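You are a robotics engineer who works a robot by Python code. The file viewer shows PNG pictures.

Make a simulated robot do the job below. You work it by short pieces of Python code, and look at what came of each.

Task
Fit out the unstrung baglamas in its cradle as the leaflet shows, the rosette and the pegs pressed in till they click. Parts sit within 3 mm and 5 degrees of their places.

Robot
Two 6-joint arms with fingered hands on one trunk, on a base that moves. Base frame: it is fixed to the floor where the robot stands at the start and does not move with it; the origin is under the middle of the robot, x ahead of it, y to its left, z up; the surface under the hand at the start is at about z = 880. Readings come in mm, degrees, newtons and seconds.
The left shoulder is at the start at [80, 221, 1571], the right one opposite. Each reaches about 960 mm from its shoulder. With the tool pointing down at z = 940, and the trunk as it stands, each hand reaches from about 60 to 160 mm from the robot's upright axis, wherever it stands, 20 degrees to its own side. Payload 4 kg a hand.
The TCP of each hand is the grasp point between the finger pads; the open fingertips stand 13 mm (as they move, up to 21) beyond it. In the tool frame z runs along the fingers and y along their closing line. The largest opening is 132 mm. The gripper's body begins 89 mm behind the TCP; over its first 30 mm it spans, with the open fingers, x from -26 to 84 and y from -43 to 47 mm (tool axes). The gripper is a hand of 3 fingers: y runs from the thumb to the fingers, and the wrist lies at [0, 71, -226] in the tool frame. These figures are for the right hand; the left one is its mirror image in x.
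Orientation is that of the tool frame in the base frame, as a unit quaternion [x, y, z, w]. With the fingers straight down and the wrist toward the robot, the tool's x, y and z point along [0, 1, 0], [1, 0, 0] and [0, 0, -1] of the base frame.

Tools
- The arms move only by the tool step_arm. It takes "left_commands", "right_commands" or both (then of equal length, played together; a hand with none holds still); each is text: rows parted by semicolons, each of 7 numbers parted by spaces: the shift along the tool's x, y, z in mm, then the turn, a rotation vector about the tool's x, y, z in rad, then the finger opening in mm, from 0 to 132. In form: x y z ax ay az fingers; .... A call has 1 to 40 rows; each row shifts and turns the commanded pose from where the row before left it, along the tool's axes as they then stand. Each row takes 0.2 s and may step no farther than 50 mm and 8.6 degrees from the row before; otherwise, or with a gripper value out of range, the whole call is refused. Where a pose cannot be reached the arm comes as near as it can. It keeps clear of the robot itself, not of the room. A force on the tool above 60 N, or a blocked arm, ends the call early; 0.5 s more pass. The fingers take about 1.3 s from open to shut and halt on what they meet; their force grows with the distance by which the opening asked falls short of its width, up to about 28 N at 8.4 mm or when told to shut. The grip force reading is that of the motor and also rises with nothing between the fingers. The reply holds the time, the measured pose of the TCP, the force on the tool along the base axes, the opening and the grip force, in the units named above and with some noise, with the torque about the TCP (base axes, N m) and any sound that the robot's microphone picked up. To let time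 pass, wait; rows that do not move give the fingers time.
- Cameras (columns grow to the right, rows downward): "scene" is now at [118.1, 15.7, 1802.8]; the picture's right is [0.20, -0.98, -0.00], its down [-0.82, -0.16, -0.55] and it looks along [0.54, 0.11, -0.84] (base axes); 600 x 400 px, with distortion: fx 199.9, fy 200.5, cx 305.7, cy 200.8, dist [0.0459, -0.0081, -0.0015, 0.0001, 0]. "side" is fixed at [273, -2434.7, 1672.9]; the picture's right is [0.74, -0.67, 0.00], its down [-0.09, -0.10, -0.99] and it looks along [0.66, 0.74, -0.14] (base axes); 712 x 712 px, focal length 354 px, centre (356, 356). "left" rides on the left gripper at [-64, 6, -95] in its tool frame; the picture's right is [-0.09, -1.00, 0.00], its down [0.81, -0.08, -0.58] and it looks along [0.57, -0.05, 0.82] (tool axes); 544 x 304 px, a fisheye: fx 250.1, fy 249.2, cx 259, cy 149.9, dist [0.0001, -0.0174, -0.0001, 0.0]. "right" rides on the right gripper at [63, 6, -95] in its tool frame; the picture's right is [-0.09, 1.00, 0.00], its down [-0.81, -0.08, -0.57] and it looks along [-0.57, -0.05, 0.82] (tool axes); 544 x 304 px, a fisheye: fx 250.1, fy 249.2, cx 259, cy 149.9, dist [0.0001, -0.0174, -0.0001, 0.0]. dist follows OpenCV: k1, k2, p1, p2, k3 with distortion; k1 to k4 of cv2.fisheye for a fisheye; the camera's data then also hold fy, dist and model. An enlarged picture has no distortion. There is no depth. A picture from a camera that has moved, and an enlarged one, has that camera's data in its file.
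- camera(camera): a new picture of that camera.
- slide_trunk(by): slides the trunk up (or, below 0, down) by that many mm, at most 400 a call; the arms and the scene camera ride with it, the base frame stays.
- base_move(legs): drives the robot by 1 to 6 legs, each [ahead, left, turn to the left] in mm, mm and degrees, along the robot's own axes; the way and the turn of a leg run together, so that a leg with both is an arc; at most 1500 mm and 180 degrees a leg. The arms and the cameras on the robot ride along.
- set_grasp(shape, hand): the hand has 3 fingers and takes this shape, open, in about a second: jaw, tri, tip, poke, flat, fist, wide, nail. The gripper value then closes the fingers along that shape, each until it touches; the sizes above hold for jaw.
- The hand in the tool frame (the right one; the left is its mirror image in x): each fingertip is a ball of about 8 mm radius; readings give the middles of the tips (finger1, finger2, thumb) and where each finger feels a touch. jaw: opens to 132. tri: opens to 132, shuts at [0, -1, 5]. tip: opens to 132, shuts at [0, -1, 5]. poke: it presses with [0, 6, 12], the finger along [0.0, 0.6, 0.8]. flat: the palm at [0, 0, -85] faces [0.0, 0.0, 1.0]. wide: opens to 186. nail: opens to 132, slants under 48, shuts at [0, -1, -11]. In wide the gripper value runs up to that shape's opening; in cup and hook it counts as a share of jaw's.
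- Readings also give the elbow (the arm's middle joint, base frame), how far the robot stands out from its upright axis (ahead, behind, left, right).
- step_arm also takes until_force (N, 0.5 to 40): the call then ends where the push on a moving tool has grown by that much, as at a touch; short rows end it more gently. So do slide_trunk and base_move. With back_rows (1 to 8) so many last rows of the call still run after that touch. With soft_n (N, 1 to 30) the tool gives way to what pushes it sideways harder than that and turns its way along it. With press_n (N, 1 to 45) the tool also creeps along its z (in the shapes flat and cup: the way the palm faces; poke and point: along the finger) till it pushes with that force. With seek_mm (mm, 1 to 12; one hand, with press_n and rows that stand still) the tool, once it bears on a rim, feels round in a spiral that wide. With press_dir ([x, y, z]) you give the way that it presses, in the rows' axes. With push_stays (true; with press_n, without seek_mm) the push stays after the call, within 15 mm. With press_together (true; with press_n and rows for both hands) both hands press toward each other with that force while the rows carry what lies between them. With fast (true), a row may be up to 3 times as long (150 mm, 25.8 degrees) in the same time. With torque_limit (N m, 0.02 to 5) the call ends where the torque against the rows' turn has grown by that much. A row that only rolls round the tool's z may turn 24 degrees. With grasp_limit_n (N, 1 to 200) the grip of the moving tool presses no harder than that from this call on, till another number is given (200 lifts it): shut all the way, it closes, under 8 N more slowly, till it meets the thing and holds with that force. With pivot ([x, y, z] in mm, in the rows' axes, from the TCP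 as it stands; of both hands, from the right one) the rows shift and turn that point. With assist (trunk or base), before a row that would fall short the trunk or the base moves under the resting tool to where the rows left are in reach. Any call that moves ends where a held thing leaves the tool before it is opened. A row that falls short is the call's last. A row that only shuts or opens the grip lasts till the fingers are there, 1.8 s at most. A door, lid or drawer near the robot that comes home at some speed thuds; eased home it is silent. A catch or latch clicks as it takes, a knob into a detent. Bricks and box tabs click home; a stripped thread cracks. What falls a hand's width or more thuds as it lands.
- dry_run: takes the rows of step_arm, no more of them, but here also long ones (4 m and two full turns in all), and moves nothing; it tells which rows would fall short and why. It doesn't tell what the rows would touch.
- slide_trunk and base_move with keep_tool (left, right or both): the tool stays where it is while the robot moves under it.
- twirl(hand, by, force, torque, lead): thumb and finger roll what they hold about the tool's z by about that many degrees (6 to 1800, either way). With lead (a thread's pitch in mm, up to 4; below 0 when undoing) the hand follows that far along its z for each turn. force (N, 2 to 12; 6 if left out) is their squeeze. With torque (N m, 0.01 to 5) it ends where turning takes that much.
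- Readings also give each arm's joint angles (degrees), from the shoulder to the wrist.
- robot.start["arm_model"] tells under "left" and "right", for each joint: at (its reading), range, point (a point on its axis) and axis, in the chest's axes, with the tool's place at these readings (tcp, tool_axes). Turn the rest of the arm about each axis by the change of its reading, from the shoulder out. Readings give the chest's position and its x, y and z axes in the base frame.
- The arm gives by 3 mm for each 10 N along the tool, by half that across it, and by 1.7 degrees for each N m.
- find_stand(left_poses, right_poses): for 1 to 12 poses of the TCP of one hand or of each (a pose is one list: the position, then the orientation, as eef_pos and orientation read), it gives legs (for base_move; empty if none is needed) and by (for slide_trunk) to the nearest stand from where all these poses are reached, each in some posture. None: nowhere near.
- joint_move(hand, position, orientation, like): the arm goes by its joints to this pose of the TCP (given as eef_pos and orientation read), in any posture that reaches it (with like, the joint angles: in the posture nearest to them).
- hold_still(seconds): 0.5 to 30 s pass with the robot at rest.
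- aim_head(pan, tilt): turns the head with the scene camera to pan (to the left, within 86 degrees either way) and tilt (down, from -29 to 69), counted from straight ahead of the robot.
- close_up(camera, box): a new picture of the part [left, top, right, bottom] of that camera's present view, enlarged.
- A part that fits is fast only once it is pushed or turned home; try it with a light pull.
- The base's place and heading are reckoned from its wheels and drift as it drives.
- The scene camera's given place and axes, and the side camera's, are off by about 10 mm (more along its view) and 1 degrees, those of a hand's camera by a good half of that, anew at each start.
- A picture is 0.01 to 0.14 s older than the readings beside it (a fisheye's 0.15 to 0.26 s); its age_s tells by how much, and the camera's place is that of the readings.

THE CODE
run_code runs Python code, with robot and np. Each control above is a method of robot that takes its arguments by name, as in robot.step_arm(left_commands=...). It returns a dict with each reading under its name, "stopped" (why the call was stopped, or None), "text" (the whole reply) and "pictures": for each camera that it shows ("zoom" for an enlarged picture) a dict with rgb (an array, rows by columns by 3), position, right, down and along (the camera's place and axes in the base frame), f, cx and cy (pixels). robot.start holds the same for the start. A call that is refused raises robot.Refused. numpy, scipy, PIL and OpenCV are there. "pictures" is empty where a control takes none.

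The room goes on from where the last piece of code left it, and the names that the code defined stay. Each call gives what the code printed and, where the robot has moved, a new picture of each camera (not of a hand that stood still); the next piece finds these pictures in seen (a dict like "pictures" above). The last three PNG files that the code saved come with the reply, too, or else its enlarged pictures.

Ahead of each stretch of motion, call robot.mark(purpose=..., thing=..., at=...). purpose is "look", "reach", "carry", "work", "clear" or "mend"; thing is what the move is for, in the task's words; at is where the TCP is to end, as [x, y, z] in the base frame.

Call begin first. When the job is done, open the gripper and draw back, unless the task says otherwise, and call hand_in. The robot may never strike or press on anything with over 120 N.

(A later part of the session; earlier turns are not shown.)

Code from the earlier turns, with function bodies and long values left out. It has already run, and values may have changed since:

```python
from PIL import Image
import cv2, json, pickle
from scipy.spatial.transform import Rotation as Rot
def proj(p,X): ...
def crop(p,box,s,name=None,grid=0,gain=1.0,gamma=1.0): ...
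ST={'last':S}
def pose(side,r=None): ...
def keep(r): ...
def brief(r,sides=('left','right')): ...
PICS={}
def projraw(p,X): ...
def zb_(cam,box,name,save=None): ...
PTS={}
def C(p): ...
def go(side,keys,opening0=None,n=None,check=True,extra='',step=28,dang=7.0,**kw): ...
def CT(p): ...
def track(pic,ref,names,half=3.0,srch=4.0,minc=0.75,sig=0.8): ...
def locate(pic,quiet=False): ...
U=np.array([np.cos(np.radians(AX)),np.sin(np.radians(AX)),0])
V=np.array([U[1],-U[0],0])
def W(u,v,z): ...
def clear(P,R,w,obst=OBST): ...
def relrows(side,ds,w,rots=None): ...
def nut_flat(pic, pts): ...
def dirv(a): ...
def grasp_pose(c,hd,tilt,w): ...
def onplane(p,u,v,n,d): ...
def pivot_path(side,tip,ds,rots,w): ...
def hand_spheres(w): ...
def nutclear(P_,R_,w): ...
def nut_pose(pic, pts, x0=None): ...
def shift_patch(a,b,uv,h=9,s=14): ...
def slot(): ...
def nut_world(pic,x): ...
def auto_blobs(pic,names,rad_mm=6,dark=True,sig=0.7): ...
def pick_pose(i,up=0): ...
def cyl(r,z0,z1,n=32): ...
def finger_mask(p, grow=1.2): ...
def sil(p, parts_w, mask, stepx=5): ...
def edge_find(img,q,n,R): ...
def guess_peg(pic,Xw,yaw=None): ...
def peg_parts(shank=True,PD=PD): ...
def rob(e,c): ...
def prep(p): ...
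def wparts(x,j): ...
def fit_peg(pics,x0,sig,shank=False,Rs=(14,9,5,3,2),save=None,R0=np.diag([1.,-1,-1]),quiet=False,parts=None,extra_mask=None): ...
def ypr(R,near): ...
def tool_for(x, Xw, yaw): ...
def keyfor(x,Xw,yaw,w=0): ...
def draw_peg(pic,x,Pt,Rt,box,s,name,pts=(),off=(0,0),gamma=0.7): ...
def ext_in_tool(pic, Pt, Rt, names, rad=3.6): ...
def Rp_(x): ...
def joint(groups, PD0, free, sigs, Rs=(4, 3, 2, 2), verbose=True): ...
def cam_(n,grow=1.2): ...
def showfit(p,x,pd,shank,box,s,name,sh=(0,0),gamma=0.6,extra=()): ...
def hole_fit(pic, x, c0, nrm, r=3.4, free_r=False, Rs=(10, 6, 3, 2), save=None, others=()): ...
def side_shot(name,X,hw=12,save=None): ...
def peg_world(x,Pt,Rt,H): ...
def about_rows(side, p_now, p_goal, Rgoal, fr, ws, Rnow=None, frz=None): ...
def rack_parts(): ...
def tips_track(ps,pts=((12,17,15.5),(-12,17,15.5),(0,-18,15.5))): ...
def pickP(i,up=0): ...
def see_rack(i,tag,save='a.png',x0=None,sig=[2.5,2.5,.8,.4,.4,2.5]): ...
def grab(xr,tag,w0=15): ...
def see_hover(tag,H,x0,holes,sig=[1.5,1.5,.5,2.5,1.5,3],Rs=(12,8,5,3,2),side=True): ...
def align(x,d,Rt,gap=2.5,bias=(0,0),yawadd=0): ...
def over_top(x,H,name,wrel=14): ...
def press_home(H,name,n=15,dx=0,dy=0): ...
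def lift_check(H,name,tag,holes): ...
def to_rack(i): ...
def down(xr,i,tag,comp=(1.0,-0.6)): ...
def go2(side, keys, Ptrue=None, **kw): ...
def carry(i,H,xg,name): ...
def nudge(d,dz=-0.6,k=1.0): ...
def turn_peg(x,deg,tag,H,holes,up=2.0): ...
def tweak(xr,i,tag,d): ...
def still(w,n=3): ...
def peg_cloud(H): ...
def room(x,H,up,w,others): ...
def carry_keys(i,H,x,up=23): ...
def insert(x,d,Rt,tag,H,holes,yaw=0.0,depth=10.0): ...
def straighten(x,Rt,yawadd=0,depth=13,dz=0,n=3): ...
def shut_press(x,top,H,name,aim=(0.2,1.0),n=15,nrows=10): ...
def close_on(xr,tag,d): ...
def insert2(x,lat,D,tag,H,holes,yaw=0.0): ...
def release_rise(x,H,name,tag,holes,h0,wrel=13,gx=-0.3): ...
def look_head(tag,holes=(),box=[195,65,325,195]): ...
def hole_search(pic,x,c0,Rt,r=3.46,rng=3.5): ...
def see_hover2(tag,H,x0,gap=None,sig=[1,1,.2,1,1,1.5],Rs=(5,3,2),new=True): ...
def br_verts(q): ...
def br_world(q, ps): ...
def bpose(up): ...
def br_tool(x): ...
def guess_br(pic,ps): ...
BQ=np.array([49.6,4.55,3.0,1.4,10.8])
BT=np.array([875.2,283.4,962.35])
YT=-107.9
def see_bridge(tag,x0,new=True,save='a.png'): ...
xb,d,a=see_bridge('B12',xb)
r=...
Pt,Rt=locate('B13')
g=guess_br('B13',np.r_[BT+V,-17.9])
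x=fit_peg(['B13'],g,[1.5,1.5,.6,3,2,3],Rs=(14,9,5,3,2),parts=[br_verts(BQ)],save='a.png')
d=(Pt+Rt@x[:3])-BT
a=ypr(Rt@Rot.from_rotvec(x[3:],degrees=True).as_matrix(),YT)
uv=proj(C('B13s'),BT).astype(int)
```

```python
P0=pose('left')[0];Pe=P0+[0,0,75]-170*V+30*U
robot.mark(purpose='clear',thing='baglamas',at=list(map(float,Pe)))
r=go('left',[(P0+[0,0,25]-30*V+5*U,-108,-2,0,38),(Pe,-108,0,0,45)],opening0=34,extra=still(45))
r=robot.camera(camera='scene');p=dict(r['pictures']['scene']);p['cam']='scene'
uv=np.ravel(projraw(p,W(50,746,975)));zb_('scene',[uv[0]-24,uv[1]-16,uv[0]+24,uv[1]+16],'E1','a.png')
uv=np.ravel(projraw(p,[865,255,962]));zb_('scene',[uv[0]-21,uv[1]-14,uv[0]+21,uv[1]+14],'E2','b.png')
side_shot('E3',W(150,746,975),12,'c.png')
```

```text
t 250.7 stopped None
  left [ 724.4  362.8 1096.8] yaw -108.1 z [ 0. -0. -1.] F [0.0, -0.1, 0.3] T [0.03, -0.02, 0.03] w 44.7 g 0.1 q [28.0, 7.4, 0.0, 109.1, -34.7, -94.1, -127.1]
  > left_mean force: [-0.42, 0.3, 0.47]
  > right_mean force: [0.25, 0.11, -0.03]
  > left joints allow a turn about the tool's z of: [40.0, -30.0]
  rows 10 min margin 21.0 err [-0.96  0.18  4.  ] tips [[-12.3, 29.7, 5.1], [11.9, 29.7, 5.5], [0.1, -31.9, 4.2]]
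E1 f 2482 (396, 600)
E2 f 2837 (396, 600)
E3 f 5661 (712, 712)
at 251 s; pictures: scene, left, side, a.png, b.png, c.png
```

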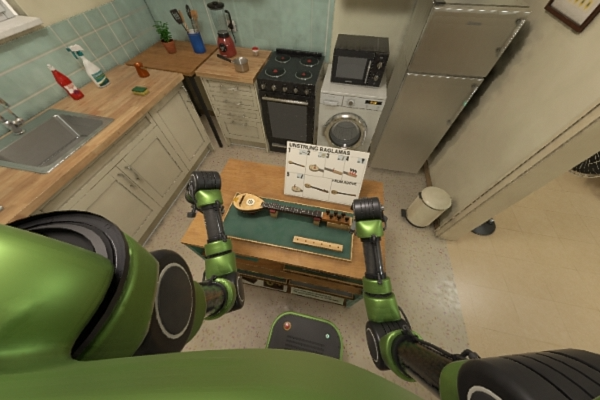

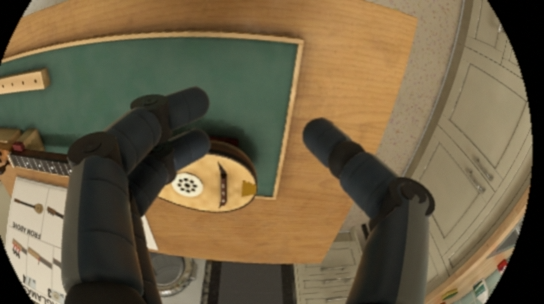

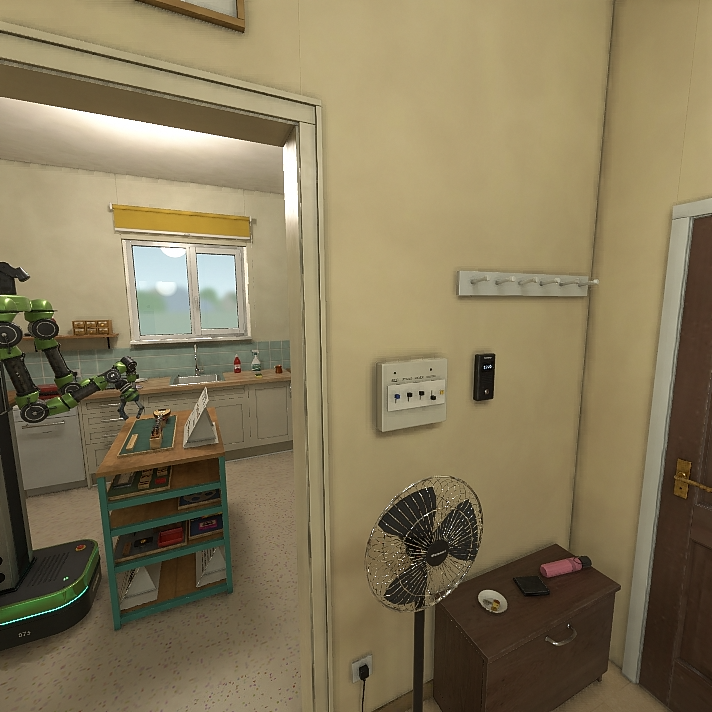

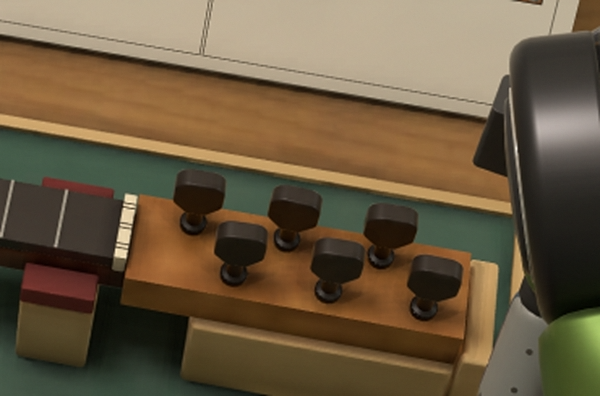

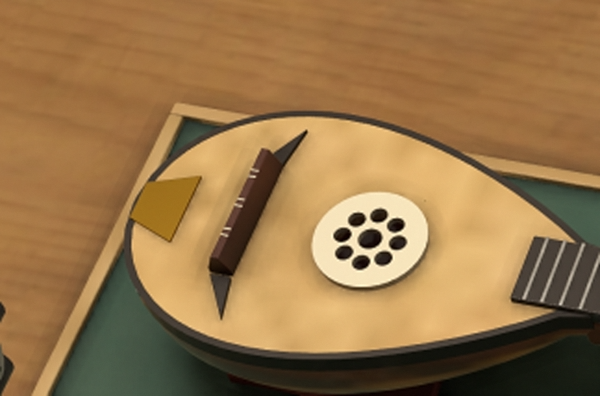

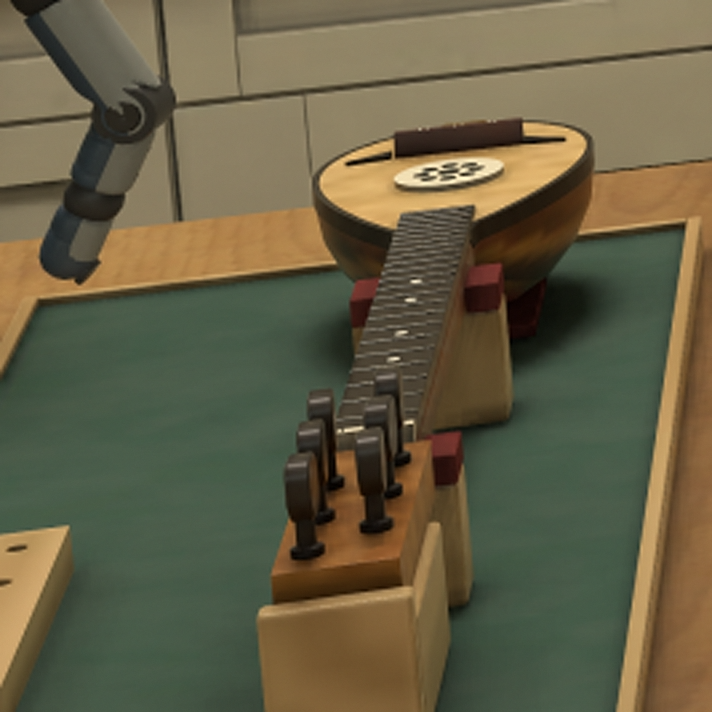

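```python
zb_('scene',[300,177,334,200],'LF2','a.png')
zb_('scene',[328,184,352,200],'LF3');Image.fromarray(PICS['LF3']['rgb']).save('b.png')
X=W(114.2,746.4,966)
a_=[]
for n in ('P1scene','E1'):
    uv=proj(C(n),X).astype(int);a_.append(crop(PICS[n],[uv[0]-45,uv[1]-60,uv[0]+45,uv[1]+60],5))
Image.fromarray(np.hstack(a_)).save('c.png')
```

```text
LF2 f 3258 (396, 600)
LF3 f 3258 (396, 600)
at 251 s; pictures: a.png, b.png, c.png
```

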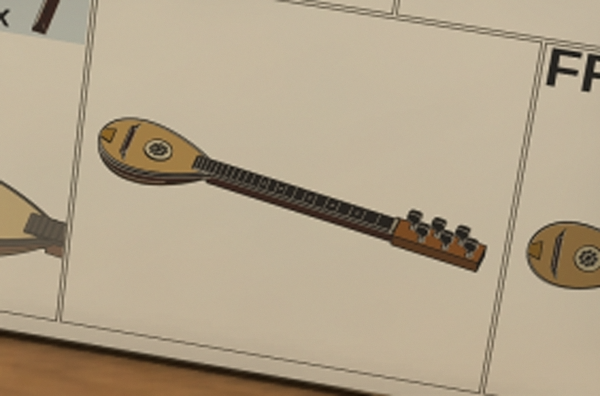

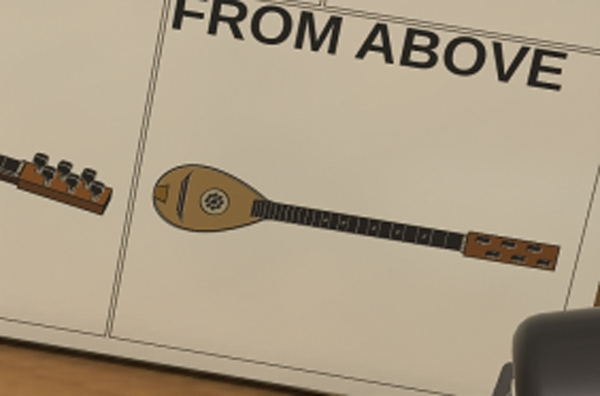

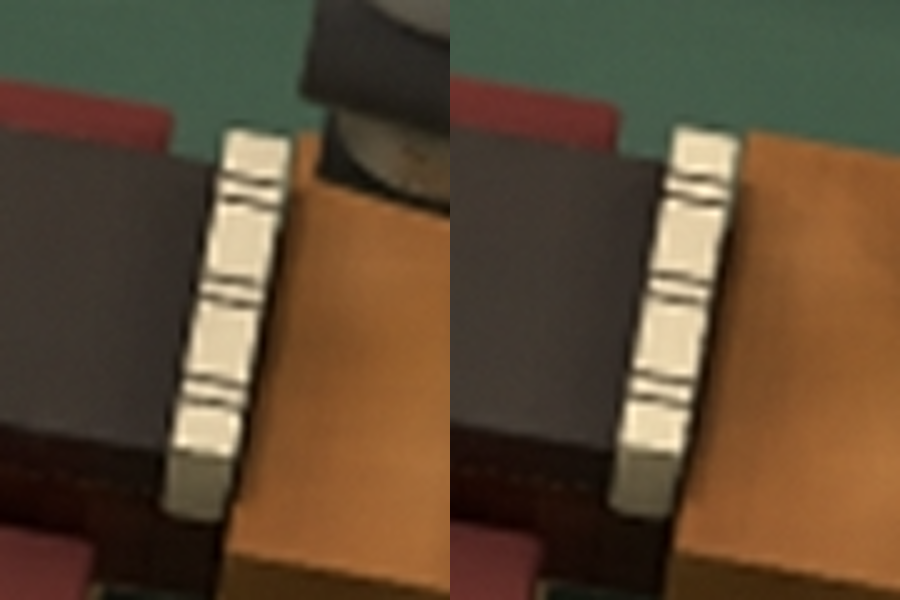

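Request:
hand_in()

```text
Handed in.
```

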